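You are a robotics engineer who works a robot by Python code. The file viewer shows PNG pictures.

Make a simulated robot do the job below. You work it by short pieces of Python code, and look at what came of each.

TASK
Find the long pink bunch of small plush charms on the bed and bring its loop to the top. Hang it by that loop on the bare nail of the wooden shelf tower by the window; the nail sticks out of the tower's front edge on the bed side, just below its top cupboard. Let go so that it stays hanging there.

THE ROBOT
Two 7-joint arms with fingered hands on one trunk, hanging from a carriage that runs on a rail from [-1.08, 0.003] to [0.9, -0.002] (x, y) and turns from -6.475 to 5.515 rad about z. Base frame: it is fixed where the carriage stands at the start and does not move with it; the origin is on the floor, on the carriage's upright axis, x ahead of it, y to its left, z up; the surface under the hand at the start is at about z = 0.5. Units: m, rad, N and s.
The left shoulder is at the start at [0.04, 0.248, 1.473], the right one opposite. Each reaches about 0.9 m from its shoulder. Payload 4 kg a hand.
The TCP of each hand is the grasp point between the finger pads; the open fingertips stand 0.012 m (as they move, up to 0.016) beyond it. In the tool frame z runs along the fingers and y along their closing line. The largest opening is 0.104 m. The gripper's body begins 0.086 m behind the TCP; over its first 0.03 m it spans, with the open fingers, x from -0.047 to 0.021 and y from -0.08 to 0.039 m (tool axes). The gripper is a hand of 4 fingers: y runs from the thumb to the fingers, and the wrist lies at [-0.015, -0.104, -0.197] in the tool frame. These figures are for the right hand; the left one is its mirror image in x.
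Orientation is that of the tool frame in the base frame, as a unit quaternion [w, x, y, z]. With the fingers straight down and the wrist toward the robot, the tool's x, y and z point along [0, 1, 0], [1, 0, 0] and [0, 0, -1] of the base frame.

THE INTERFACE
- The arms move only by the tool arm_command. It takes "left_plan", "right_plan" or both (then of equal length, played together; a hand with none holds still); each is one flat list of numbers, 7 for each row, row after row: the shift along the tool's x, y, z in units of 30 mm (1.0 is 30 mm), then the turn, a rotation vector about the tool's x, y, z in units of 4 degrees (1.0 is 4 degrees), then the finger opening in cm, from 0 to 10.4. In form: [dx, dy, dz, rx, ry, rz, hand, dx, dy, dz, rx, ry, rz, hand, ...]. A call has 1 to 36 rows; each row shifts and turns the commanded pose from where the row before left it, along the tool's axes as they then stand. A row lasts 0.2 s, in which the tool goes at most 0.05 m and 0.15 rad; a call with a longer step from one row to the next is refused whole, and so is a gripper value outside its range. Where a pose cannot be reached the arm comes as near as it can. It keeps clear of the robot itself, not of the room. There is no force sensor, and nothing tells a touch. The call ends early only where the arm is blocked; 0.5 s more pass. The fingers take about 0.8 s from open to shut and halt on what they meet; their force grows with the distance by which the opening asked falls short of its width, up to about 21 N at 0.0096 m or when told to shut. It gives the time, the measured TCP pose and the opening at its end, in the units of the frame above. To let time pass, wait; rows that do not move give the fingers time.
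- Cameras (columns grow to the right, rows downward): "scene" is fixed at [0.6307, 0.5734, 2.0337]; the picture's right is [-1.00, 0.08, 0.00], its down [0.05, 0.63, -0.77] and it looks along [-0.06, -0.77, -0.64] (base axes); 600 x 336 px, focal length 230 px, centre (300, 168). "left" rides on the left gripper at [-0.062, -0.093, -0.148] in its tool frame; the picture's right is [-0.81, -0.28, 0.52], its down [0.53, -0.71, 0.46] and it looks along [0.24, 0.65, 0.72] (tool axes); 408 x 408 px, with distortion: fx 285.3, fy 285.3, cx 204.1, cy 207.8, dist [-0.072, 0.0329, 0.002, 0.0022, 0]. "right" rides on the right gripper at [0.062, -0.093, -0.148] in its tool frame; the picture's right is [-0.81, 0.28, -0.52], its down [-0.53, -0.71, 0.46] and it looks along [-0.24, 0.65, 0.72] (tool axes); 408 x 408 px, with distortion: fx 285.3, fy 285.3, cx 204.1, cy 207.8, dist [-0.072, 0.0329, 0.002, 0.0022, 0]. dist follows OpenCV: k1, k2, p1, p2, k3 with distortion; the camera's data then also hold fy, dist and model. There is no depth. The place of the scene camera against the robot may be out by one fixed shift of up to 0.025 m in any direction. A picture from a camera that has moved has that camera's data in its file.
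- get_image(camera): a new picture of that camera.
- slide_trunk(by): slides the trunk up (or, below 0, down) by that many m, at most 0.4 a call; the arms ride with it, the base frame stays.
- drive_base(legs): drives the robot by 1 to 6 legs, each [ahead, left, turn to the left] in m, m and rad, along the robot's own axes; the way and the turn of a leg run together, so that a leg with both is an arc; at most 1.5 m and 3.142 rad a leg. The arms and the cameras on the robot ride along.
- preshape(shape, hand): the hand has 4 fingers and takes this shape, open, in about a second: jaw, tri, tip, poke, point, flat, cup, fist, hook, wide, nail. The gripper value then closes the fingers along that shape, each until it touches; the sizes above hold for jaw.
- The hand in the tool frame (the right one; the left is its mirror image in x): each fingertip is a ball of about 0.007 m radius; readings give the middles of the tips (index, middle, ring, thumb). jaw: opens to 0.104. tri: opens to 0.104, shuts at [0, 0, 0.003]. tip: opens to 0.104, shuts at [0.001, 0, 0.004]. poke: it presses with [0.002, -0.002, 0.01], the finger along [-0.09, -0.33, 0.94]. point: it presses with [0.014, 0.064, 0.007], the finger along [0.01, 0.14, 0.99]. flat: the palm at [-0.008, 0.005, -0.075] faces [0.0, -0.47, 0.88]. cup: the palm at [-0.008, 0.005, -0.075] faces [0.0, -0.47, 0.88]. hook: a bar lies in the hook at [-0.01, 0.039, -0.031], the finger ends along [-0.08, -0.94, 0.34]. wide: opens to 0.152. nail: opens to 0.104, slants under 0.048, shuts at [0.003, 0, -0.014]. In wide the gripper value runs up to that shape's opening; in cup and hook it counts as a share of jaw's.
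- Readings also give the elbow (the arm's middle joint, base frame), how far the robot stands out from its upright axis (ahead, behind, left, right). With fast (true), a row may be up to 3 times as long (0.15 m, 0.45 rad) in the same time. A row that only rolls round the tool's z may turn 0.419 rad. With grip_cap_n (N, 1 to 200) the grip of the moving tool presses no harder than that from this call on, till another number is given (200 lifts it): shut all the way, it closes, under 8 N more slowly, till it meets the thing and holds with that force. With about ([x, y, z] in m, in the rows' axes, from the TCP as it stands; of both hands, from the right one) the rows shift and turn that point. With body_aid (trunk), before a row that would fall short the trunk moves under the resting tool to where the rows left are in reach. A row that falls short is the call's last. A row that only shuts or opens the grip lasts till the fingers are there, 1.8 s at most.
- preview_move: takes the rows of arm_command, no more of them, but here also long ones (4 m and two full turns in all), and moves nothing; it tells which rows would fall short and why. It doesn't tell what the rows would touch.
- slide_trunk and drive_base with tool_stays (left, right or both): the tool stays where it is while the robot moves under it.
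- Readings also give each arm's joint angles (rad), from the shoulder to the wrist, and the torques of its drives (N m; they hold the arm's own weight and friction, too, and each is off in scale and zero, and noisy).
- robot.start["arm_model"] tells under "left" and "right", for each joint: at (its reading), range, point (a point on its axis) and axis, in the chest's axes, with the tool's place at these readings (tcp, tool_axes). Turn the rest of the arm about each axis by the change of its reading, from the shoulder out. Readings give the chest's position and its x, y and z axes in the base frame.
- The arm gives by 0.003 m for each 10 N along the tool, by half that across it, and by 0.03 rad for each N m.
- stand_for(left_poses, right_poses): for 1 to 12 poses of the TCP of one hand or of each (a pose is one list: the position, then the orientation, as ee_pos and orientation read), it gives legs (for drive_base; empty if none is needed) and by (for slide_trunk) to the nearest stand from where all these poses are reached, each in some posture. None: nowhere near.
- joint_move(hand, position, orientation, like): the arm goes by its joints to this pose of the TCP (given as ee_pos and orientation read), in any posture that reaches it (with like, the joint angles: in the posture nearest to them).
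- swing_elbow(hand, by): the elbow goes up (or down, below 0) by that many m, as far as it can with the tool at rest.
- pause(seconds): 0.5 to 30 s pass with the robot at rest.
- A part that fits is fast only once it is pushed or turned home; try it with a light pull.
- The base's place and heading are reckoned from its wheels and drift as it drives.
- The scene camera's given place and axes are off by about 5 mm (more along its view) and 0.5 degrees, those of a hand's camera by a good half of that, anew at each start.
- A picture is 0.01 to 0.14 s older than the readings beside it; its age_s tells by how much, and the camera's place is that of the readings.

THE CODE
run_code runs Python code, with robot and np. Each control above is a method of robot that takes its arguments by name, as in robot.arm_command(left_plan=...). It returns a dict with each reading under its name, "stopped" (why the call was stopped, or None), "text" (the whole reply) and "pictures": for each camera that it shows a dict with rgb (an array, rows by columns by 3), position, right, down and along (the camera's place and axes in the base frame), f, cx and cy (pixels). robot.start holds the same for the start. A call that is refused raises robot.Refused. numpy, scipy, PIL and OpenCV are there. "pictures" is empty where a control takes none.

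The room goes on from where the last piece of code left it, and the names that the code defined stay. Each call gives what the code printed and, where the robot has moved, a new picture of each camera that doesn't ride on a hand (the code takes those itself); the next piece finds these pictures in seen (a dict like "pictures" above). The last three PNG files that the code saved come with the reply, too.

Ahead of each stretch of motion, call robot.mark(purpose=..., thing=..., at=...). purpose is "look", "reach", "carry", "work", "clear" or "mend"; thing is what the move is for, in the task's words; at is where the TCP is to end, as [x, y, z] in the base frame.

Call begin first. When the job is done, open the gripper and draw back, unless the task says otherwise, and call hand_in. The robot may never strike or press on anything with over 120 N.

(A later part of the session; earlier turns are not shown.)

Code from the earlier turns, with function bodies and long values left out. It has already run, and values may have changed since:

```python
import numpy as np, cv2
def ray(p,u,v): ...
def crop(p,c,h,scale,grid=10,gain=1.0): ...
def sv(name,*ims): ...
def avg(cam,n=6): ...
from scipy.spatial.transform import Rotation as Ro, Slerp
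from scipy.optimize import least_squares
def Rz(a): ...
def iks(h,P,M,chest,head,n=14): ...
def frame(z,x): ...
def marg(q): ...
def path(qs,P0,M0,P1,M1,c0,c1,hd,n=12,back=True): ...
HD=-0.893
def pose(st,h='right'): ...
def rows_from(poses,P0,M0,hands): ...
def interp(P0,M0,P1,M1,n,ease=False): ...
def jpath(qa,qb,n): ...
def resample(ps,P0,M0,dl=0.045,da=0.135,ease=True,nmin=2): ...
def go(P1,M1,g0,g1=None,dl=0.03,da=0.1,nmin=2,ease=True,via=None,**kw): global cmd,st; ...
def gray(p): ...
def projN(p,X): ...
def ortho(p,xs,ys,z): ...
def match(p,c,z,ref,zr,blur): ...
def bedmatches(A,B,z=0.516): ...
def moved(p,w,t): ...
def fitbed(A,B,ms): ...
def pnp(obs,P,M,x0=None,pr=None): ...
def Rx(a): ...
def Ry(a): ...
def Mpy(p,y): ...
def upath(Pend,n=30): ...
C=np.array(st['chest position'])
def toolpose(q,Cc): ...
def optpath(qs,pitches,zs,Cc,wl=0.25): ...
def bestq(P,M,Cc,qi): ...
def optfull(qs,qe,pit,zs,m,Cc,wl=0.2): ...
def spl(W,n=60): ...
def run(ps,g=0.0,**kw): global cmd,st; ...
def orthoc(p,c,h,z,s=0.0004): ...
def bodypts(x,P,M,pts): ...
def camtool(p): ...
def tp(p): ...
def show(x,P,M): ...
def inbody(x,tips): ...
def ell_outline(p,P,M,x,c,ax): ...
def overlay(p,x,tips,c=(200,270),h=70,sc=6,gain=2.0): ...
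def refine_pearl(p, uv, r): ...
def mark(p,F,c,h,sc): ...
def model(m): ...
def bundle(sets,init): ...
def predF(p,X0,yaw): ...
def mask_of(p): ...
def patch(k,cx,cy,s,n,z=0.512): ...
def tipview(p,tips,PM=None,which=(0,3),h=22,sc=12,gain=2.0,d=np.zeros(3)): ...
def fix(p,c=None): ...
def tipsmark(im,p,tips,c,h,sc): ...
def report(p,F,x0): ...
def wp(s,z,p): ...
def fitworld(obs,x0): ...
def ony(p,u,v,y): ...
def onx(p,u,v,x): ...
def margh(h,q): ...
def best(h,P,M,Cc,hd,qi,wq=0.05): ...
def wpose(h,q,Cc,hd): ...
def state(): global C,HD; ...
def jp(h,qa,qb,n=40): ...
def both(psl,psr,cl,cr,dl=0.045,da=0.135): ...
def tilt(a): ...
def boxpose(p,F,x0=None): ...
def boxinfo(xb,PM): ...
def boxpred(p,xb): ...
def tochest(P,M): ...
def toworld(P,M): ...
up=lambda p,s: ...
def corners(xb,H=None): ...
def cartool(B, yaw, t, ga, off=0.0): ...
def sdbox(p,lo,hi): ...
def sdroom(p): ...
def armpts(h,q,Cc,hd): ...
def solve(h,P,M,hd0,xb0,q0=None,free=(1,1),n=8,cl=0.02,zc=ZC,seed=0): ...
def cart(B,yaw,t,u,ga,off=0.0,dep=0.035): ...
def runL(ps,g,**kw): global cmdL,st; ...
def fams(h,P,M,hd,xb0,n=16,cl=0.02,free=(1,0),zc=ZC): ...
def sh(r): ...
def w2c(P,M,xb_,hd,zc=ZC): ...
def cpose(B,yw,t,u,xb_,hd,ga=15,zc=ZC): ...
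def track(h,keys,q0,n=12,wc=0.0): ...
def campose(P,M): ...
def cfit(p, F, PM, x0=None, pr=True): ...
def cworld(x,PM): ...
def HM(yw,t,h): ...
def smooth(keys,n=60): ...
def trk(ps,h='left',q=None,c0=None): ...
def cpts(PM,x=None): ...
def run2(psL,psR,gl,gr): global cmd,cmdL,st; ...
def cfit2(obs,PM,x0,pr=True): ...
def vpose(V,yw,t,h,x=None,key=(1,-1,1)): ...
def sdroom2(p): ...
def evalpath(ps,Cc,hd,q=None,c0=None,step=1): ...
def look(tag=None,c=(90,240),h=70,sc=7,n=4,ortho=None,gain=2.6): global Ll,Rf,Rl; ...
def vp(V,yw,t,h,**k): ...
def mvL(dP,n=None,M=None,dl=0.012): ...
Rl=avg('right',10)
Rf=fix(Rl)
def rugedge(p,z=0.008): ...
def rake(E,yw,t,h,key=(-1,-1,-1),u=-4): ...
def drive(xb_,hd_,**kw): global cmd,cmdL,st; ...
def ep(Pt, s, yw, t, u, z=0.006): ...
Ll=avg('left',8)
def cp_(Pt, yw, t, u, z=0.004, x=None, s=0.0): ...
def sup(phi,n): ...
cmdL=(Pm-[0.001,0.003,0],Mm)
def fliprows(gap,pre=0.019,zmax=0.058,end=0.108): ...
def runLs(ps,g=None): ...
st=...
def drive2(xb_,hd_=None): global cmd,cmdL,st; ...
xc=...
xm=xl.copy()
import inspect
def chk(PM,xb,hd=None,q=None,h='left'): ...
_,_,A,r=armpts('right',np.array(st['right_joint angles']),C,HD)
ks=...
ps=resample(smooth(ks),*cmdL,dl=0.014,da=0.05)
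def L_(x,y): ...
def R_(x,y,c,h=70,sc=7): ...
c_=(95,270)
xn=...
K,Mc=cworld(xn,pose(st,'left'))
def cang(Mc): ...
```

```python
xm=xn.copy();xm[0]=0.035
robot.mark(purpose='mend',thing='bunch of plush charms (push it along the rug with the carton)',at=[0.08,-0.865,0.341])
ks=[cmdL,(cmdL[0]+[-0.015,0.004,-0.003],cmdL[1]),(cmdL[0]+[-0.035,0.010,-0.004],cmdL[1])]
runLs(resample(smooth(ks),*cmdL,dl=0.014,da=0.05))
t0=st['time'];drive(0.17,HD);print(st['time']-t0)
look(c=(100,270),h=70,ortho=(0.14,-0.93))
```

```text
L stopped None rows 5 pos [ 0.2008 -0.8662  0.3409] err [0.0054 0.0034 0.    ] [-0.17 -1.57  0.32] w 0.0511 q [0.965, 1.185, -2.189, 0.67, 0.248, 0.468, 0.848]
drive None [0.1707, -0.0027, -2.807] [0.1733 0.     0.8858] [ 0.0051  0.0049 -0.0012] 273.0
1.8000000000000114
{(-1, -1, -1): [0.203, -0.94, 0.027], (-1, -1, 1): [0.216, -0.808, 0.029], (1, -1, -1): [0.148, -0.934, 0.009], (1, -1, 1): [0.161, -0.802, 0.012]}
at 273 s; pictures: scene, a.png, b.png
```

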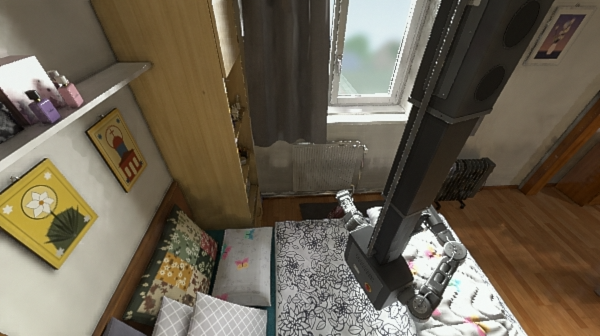

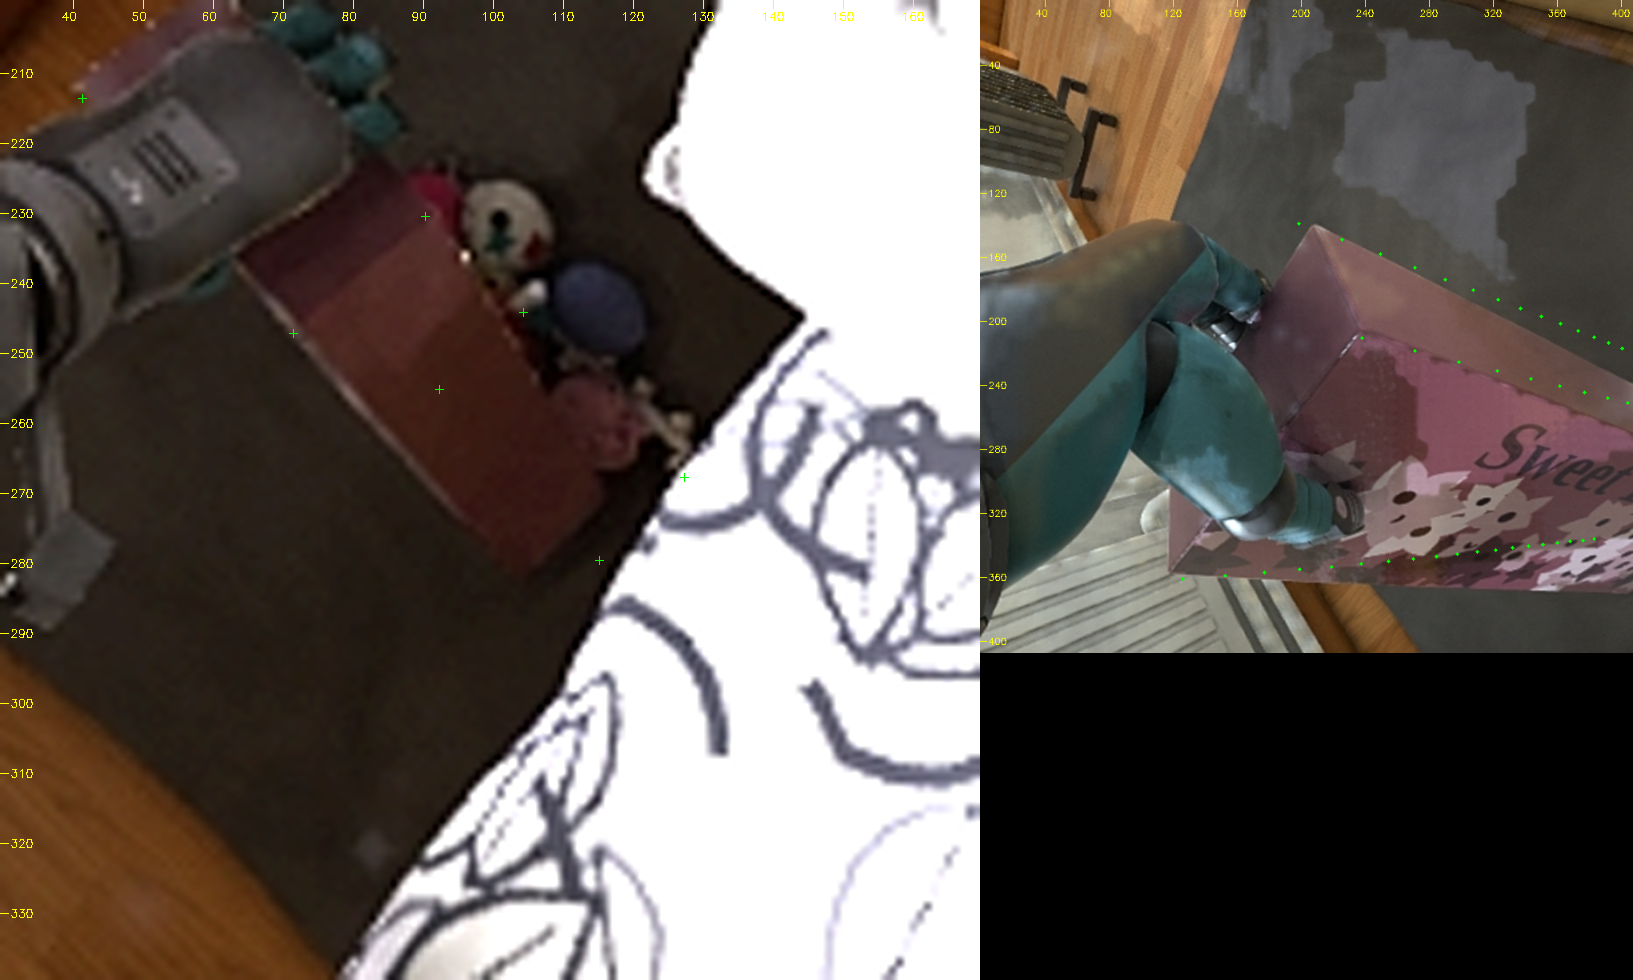

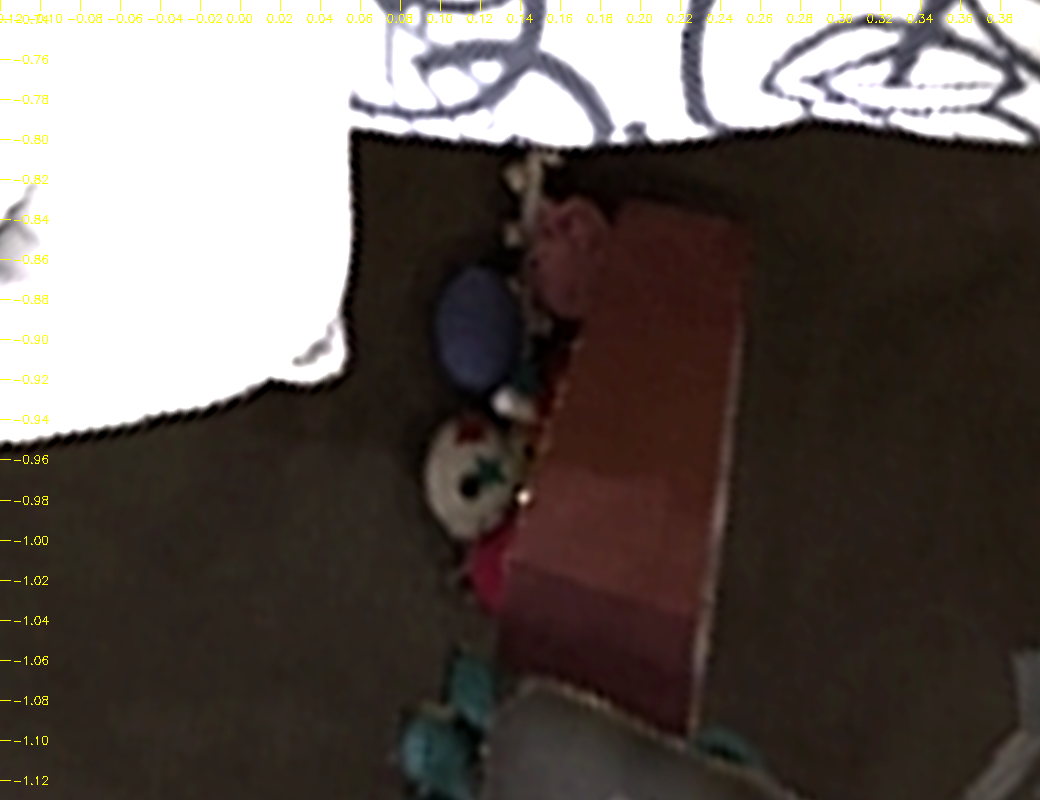

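```python
c_=(100,270)
xn=cfit2([(Ll,{(1,1,1):L_(1313,225),(-1,1,1):L_(1358,332),(-1,1,-1):L_(1170,571)},1),(Rf,{(1,-1,1):R_(608,497,c_),(-1,-1,1):R_(520,577,c_),(-1,1,1):R_(290,318,c_)},1)],pose(st,'left'),xm)
K,Mc=cworld(xn,pose(st,'left'));print({k:v.round(3).tolist() for k,v in K.items() if k[1]==-1},cang(Mc))
_,_,A,r=armpts('left',np.array(st['left_joint angles']),C,HD)
print(np.c_[A,r,sdroom2(A-[0.3,0,0])-r].round(3))
sv('c.png',crop(Rl,(204,204),204,2,grid=40,gain=1.0),crop(Ll,(204,204),204,2,grid=40,gain=1.2))
print(st['left_elbow'] if 'left_elbow' in st else [k for k in st if 'elbow' in k])
```

```text
depth 0.0323 off -0.0054 ga 24.0 rx 7.8 rz -3.5 y -0.0009 res [-0.6  1.1  0.7 -0.  -1.2 -0.5  0.9  0.9  0.7  0.9  1.6  1.2]
{(-1, -1, -1): [0.23, -0.962, 0.044], (-1, -1, 1): [0.246, -0.83, 0.04], (1, -1, -1): [0.177, -0.956, 0.021], (1, -1, 1): [0.193, -0.824, 0.018]} [173.8  23.1   1.6]
[[ 0.215 -0.403  0.837  0.055  0.172]
 [ 0.212 -0.558  0.788  0.055  0.123]
 [ 0.198 -0.608  0.74   0.045  0.086]
 [ 0.185 -0.658  0.692  0.045  0.053]
 [ 0.171 -0.709  0.645  0.045  0.047]
 [ 0.157 -0.759  0.597  0.045  0.07 ]
 [ 0.144 -0.809  0.549  0.045  0.114]
 [ 0.143 -0.809  0.549  0.045  0.114]
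 [ 0.114 -0.819  0.487  0.045  0.124]
 [ 0.161 -0.761  0.472  0.03   0.081]
 [ 0.041 -0.849  0.383  0.04   0.159]
 [ 0.111 -0.85   0.396  0.025  0.175]]
[0.2121, -0.5559, 0.7879]
at 273 s; pictures: c.png
```

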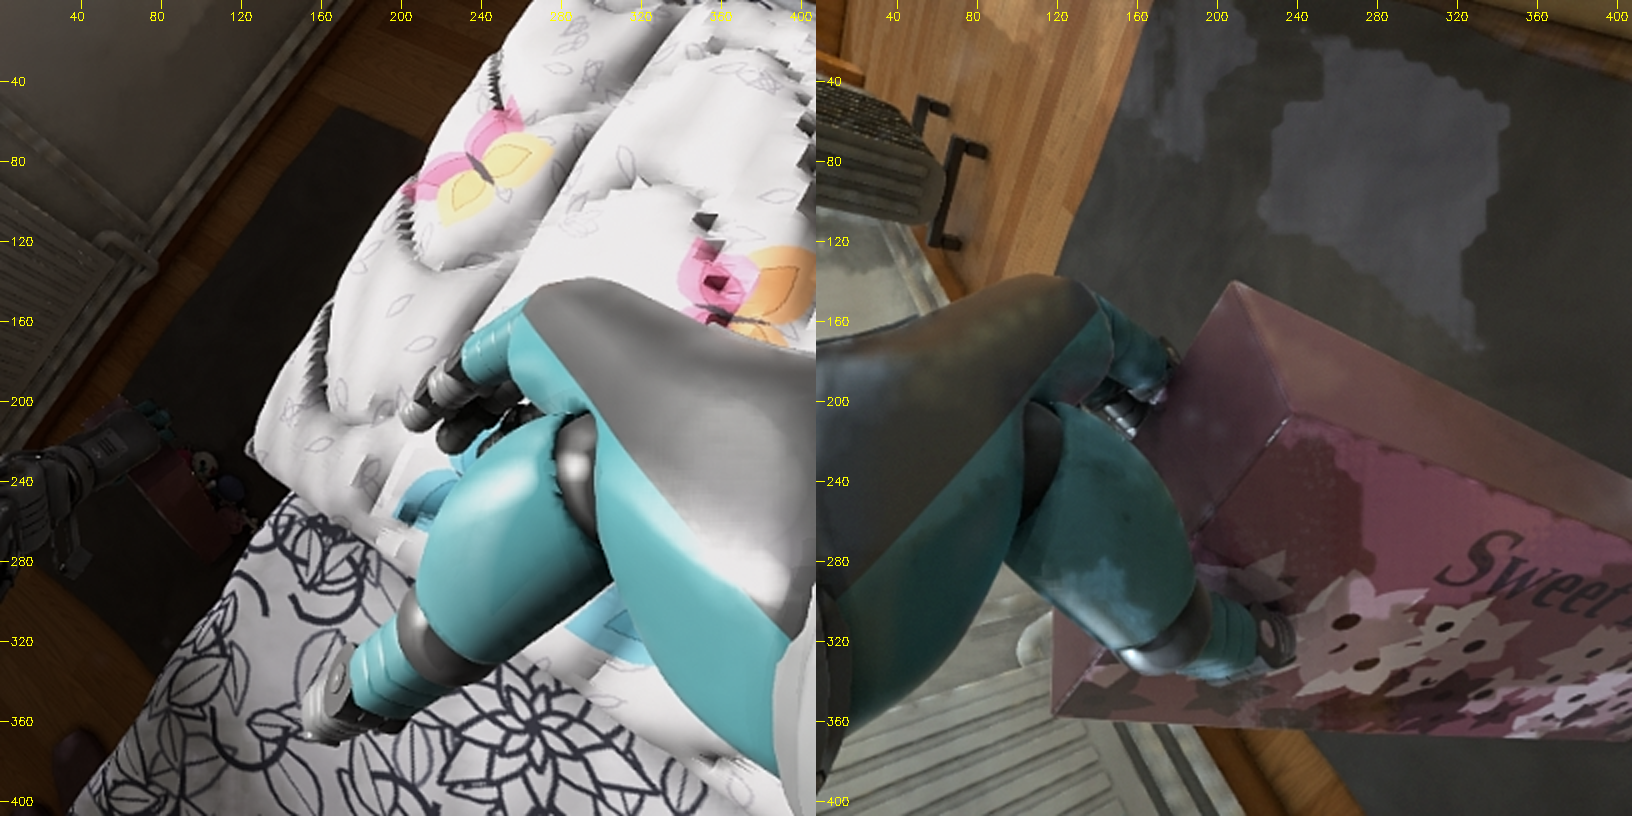

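```python
S=avg('scene',3)
sv('c.png',crop(S,(400,205),50,9,grid=10,gain=0.9))
g=Rf['rgb'].astype(float).mean(2)
for v in range(10,230,20):
    u=np.argmax(g[v,100:]>170)+100
    r_=ray(Rf,u,v) if len(inspect.signature(ray).parameters)==3 else ray(Rf,(u,v))
    r_=np.array(r_[1] if isinstance(r_,tuple) else r_);o=Rf['position']
    print(u,v,[(o+r_*(z-o[2])/r_[2]).round(3).tolist() for z in(0.60,0.56,0.02)])
```

```text
259 10 [[-0.46, -0.637, 0.6], [-0.497, -0.661, 0.56], [-0.985, -0.976, 0.02]]
243 30 [[-0.415, -0.639, 0.6], [-0.446, -0.663, 0.56], [-0.872, -0.98, 0.02]]
229 50 [[-0.372, -0.638, 0.6], [-0.399, -0.662, 0.56], [-0.765, -0.978, 0.02]]
217 70 [[-0.331, -0.634, 0.6], [-0.354, -0.657, 0.56], [-0.664, -0.968, 0.02]]
204 90 [[-0.291, -0.632, 0.6], [-0.31, -0.655, 0.56], [-0.564, -0.962, 0.02]]
187 110 [[-0.249, -0.635, 0.6], [-0.263, -0.659, 0.56], [-0.459, -0.971, 0.02]]
175 130 [[-0.211, -0.632, 0.6], [-0.222, -0.655, 0.56], [-0.365, -0.962, 0.02]]
165 150 [[-0.176, -0.626, 0.6], [-0.183, -0.648, 0.56], [-0.278, -0.947, 0.02]]
151 170 [[-0.138, -0.626, 0.6], [-0.142, -0.648, 0.56], [-0.184, -0.947, 0.02]]
138 190 [[-0.102, -0.624, 0.6], [-0.101, -0.646, 0.56], [-0.093, -0.943, 0.02]]
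129 210 [[-0.07, -0.617, 0.6], [-0.066, -0.638, 0.56], [-0.012, -0.925, 0.02]]
at 273 s; pictures: c.png
```

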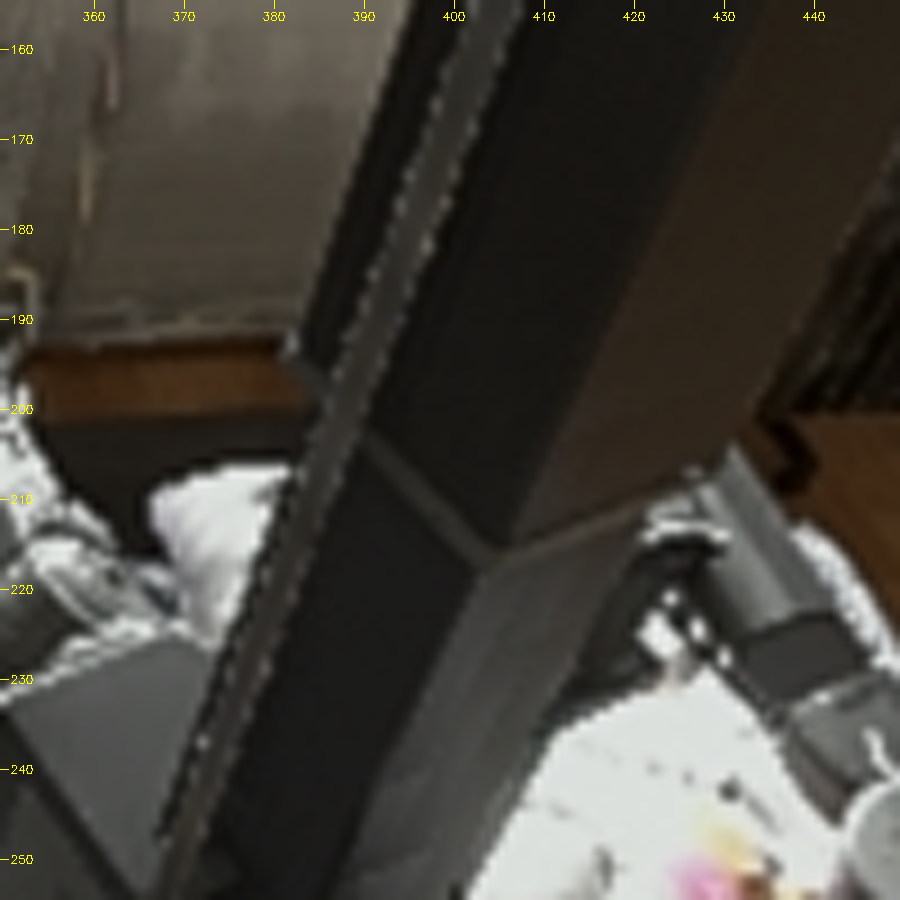

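```python
xm=xn.copy()
robot.mark(purpose='mend',thing='bunch of plush charms (push it along the rug with the carton)',at=[-0.10,-0.865,0.344])
runLs(resample([(cmdL[0]+[-0.004,-0.002,0.003],cmdL[1])],*cmdL,dl=0.014,da=0.05,ease=False))
drive(-0.01,HD)
look(c=(100,260),h=70,ortho=(-0.04,-0.98))
```

```text
L stopped None rows 2 pos [ 0.0786 -0.8659  0.3444] err [ 0.0052  0.005  -0.0007] [ 0.02 -1.8   0.56] w 0.0499 q [0.981, 1.176, -2.204, 0.661, 0.23, 0.471, 0.876]
drive None [-0.0101, -0.0012, -2.797] [-0.0084  0.      0.8861] [ 0.0029  0.0063 -0.0023] 276.2
{(-1, -1, -1): [0.022, -0.942, 0.03], (-1, -1, 1): [0.034, -0.809, 0.033], (1, -1, -1): [-0.033, -0.937, 0.012], (1, -1, 1): [-0.021, -0.804, 0.015]}
at 276 s; pictures: scene, a.png, b.png
```

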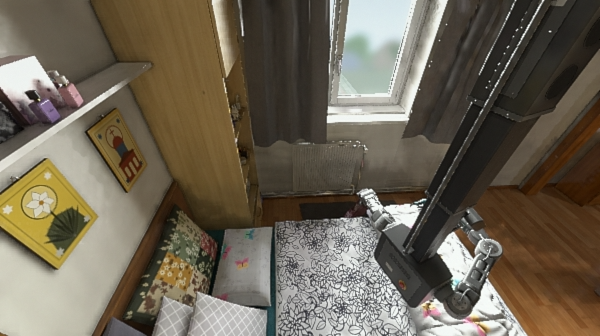

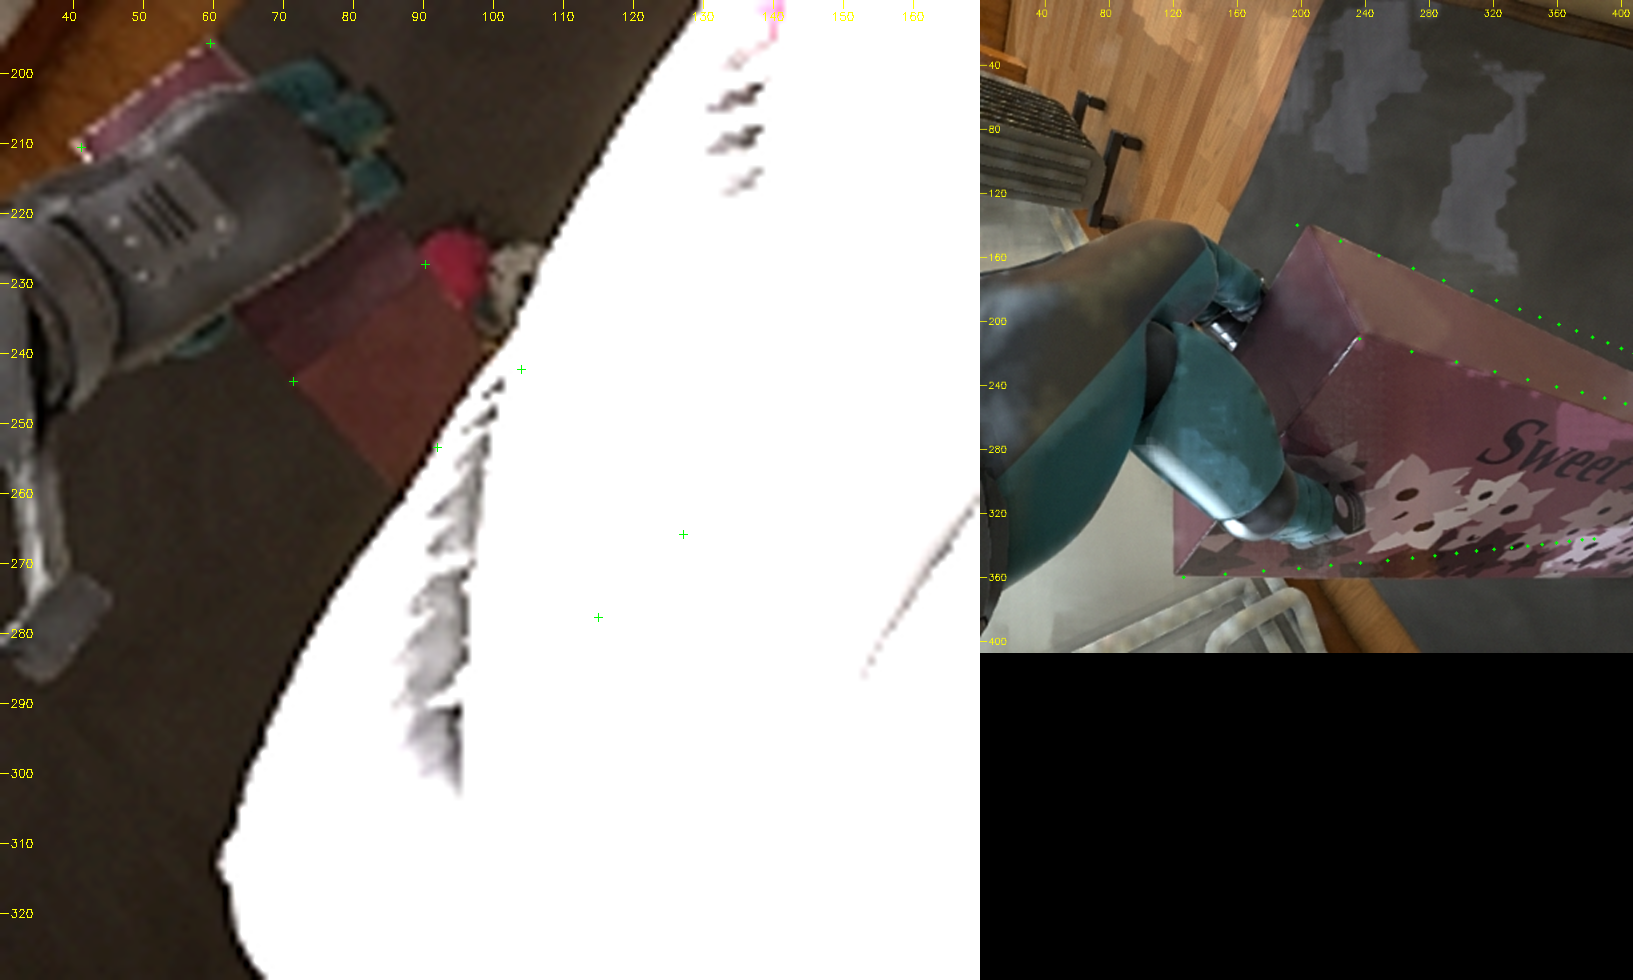

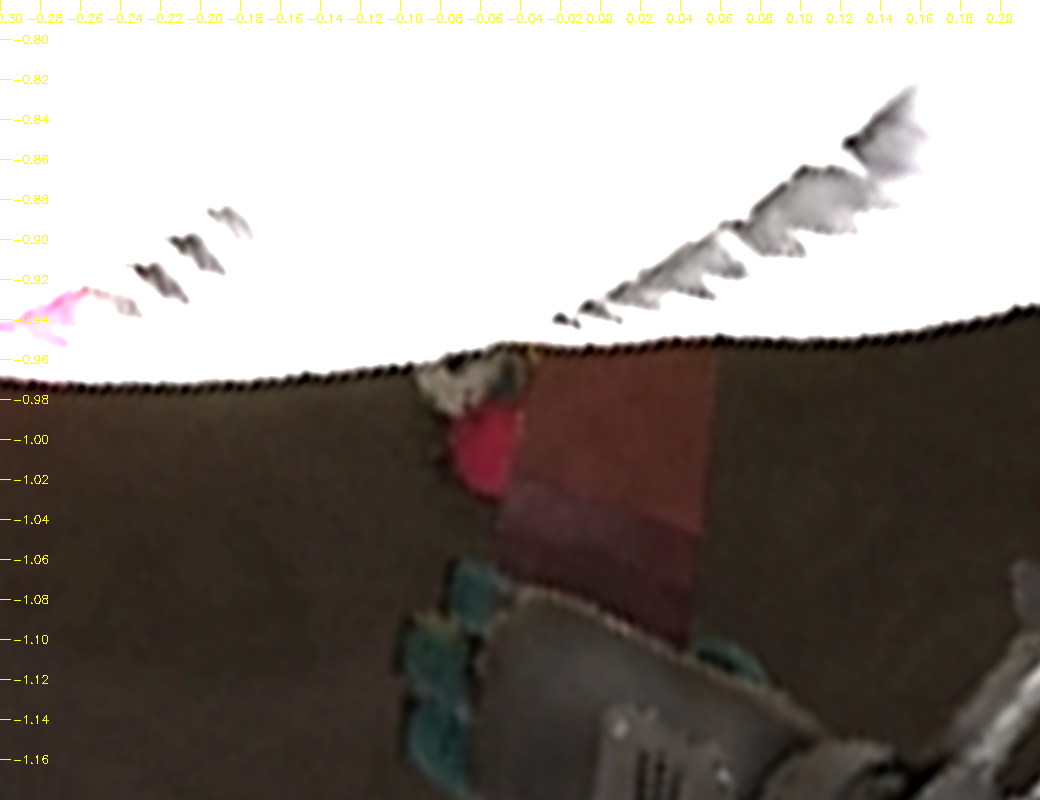

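```python
c_=(100,260)
xn=cfit2([(Ll,{(1,1,1):L_(1311,225),(-1,1,1):L_(1360,335),(-1,1,-1):L_(1174,574)},1),(Rf,{(-1,1,1):R_(289,388,c_),(1,1,-1):R_(212,42,c_),(-1,1,-1):R_(70,145,c_)},1)],pose(st,'left'),xm)
K,Mc=cworld(xn,pose(st,'left'));print({k:v.round(3).tolist() for k,v in K.items() if k[1]==-1},cang(Mc))
if xn[0]>0.028:
    robot.mark(purpose='mend',thing='bunch of plush charms (push it along the rug with the carton)',at=[-0.30,-0.865,0.344])
    drive(-0.21,HD)
    look(c=(100,260),h=70,ortho=(-0.24,-0.98))
```

```text
depth 0.0330 off -0.0024 ga 25.4 rx 6.9 rz -3.3 y 0.0023 res [-0.2 -0.1  0.1  0.1 -0.3  0.3  0.6 -0.4  0.5  0.6  1.3 -0.2]
{(-1, -1, -1): [0.049, -0.953, 0.045], (-1, -1, 1): [0.064, -0.82, 0.045], (1, -1, -1): [-0.004, -0.947, 0.023], (1, -1, 1): [0.011, -0.814, 0.023]} [173.7  22.6   0.1]
drive None [-0.2045, 0.0009, -2.795] [-0.2076  0.0008  0.8862] [ 0.003   0.0056 -0.0015] 278.4
{(-1, -1, -1): [-0.176, -0.941, 0.031], (-1, -1, 1): [-0.164, -0.808, 0.034], (1, -1, -1): [-0.231, -0.935, 0.013], (1, -1, 1): [-0.219, -0.803, 0.016]}
at 278 s; pictures: scene, a.png, b.png
```

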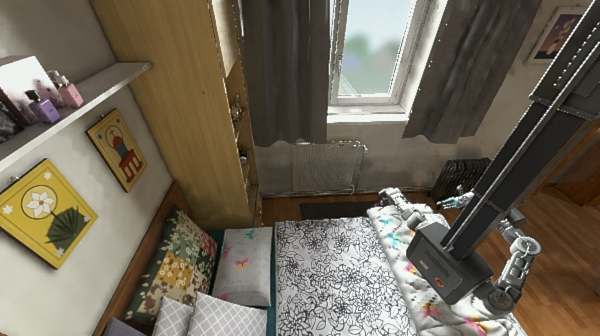

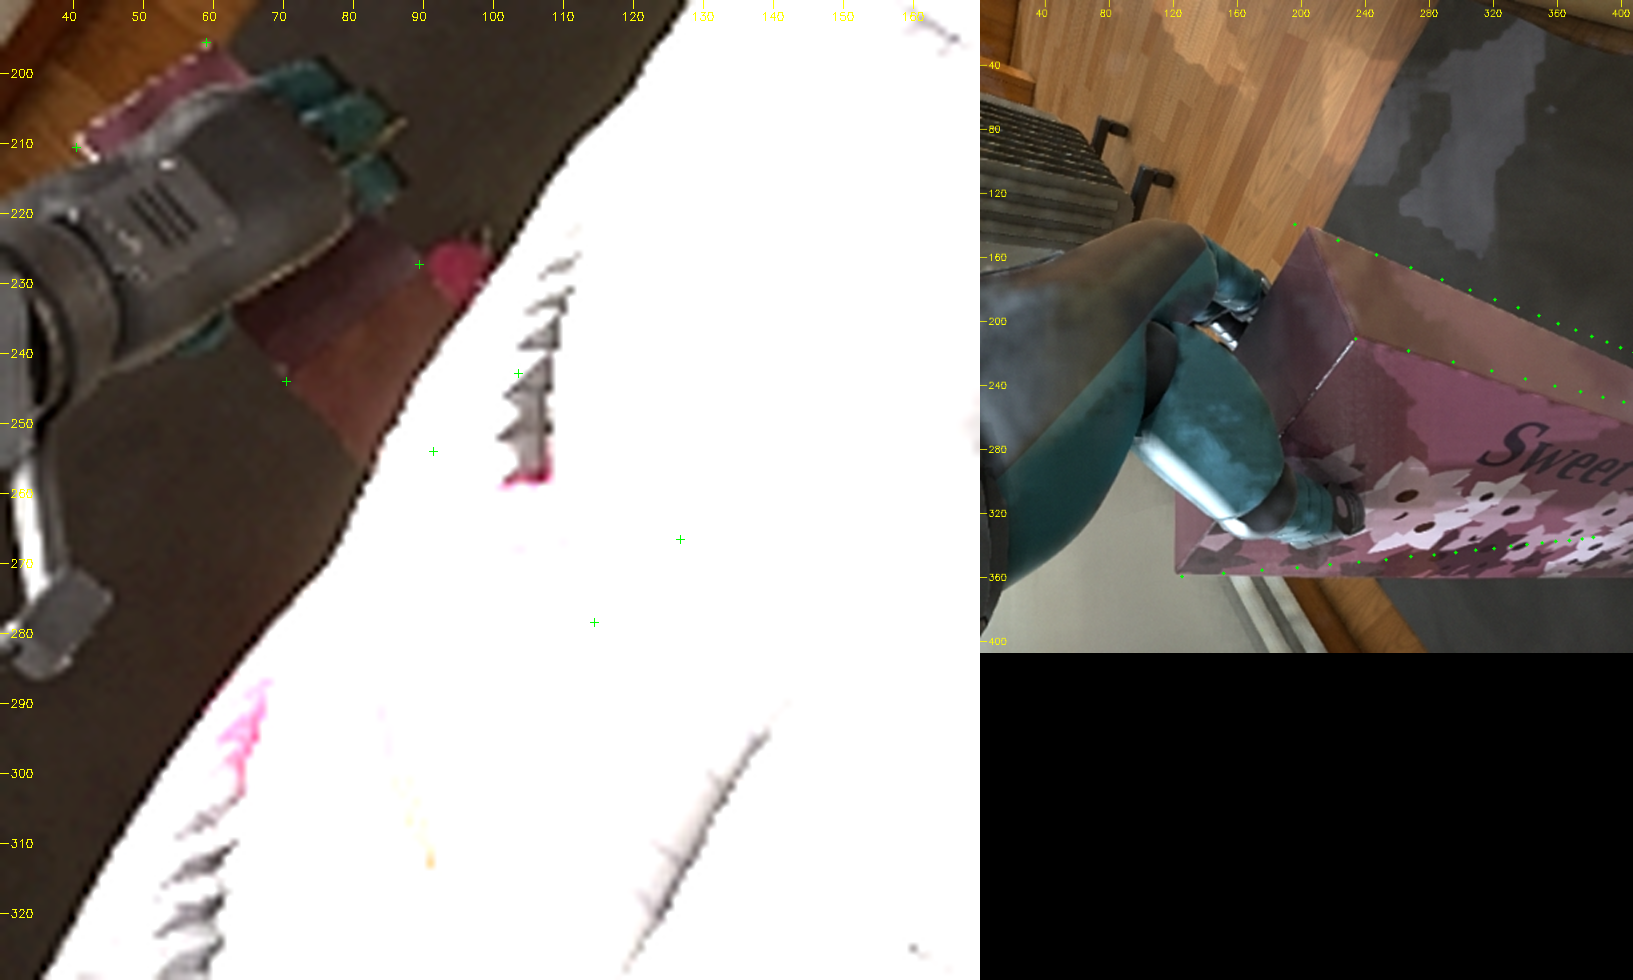

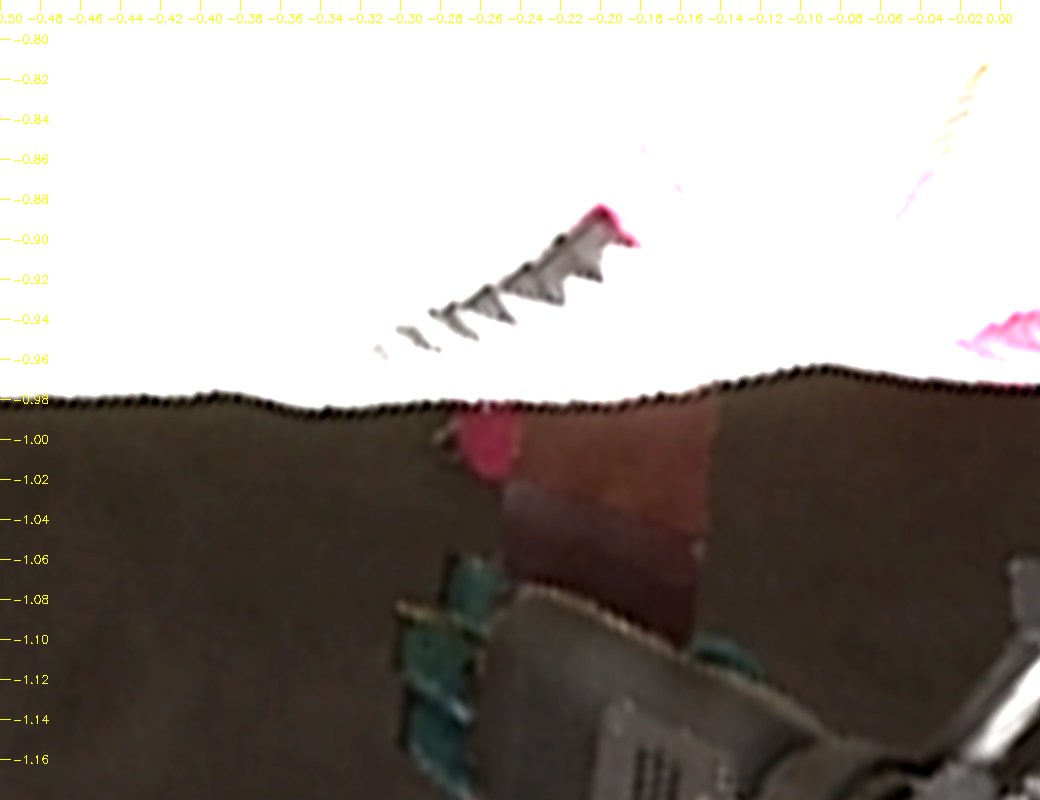

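```python
def ortho2(p,c,h,z,s=0.001,gain=1.0,step=0.1):
    xs=c[0]+np.arange(-h[0],h[0],s);ys=c[1]-np.arange(-h[1],h[1],s)
    X,Y=np.meshgrid(xs,ys);W=np.c_[X.ravel(),Y.ravel(),np.full(X.size,z)];uv=projN(p,W).astype(np.float32)
    dd=W-p['position'];cs=dd@p['along']/np.linalg.norm(dd,axis=1);uv[cs<0.55]=-10
    im=cv2.remap(p['rgb'],uv[:,0].reshape(X.shape),uv[:,1].reshape(X.shape),cv2.INTER_CUBIC);im=np.clip(im*gain,0,255).astype(np.uint8)
    for x in np.arange(np.ceil(xs[0]/step)*step,xs[-1],step):
        i=int((x-xs[0])/s);cv2.putText(im,'%.2f'%x,(i-18,14),0,0.42,(255,255,0))
        for y in np.arange(np.ceil(ys[-1]/step)*step,ys[0],step): cv2.drawMarker(im,(i,int((ys[0]-y)/s)),(0,255,255),cv2.MARKER_CROSS,6,1)
    for y in np.arange(np.ceil(ys[-1]/step)*step,ys[0],step):
        j=int((ys[0]-y)/s);cv2.putText(im,'%.2f'%y,(2,j+4),0,0.42,(255,255,0))
    return im
La=avg('left',3);S=avg('scene',3)
sv('a.png',ortho2(La,(-0.9,-0.85),(0.55,0.45),0.0,gain=1.6))
sv('b.png',crop(Rl,(204,204),204,2,grid=40,gain=1.8),crop(La,(204,204),204,2,grid=40,gain=1.5))
sv('c.png',ortho2(Rf,(-0.9,-0.85),(0.55,0.45),0.0,gain=2.0))
```

```text
at 278 s; pictures: a.png, b.png, c.png
```

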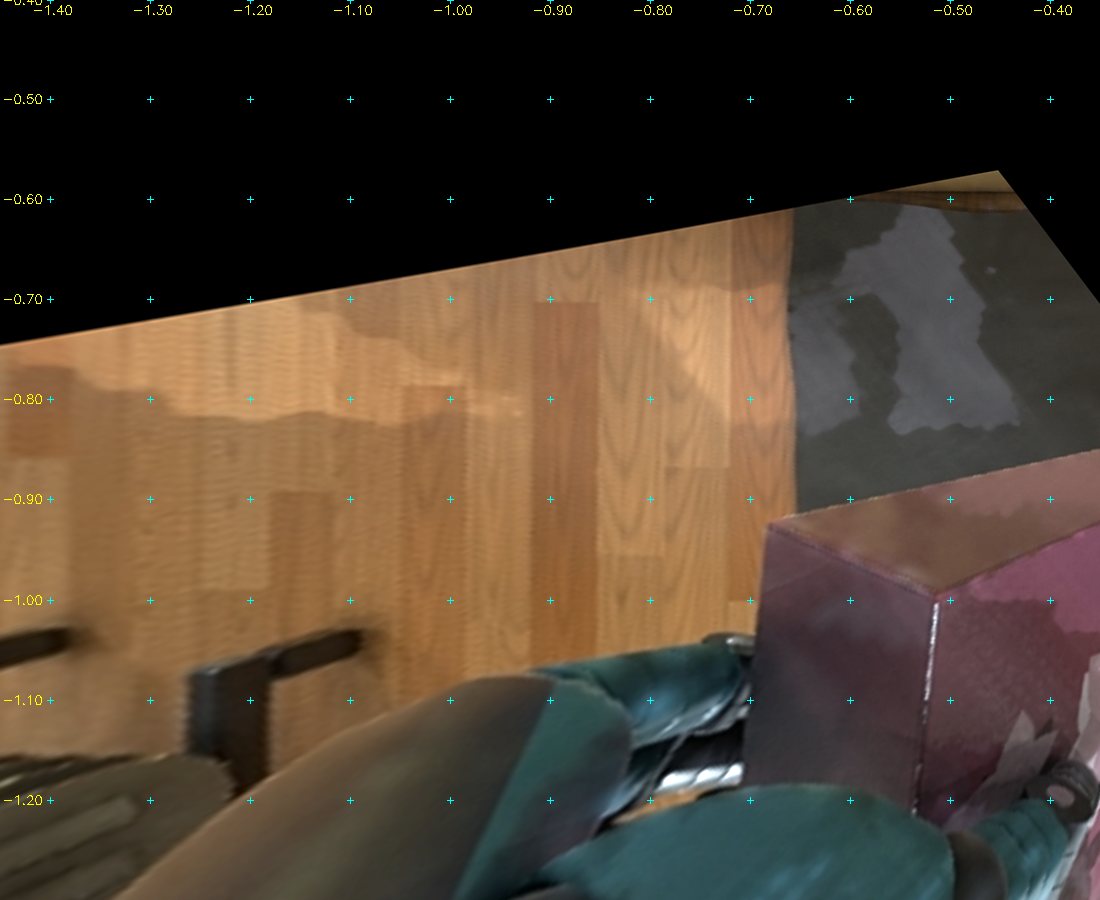

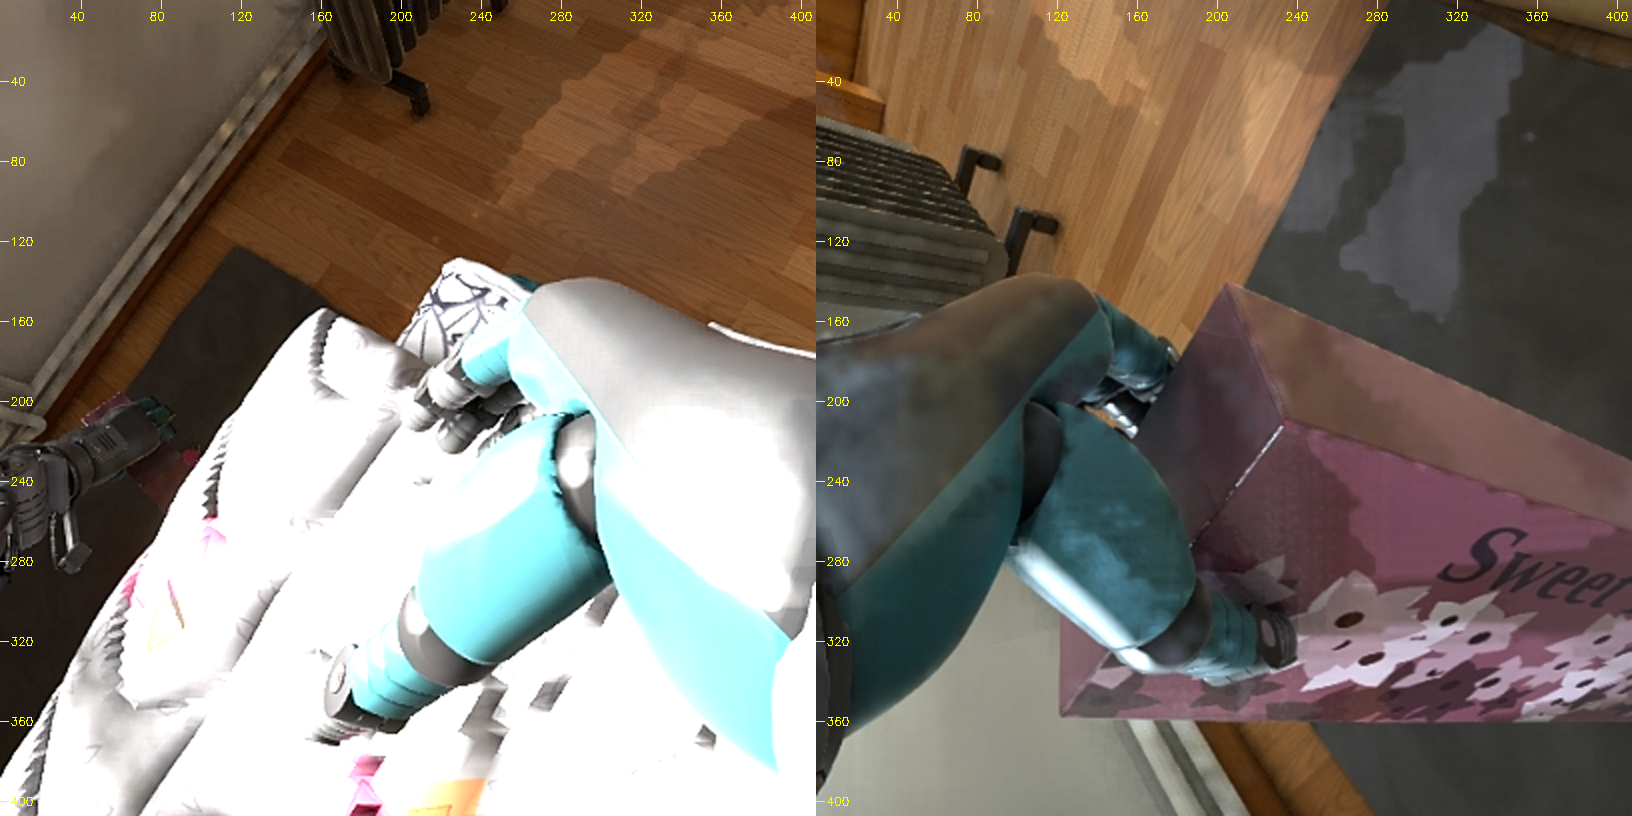

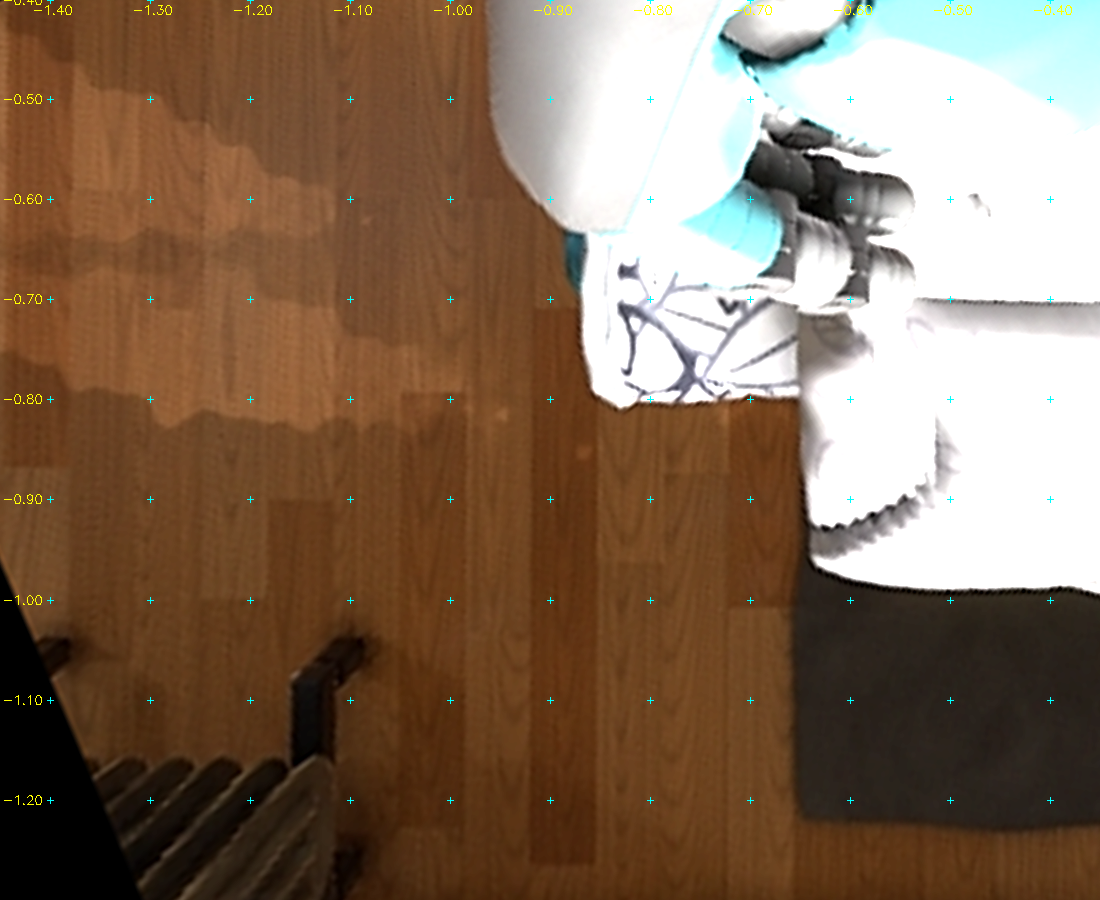

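```python
robot.mark(purpose='mend',thing='bunch of plush charms (push it along the rug with the carton)',at=[-0.55,-0.858,0.344])
runLs(resample([(cmdL[0]+[-0.006,0.006,0.001],cmdL[1])],*cmdL,dl=0.014,da=0.05,ease=False))
drive(-0.445,HD)
look(c=(110,260),h=70,ortho=(-0.50,-0.98))
```

```text
L stopped None rows 2 pos [-0.3051 -0.8598  0.3449] err [ 0.0029  0.0059 -0.0021] [ 0.12 -1.7   0.38] w 0.0517 q [1.025, 1.199, -2.22, 0.728, 0.199, 0.431, 0.888]
drive None [-0.4468, 0.0025, -2.797] [-0.4466  0.0019  0.8853] [ 0.002   0.0075 -0.0018] 281.7
{(-1, -1, -1): [-0.419, -0.933, 0.033], (-1, -1, 1): [-0.407, -0.801, 0.036], (1, -1, -1): [-0.475, -0.928, 0.015], (1, -1, 1): [-0.462, -0.795, 0.018]}
at 282 s; pictures: scene, a.png, b.png
```

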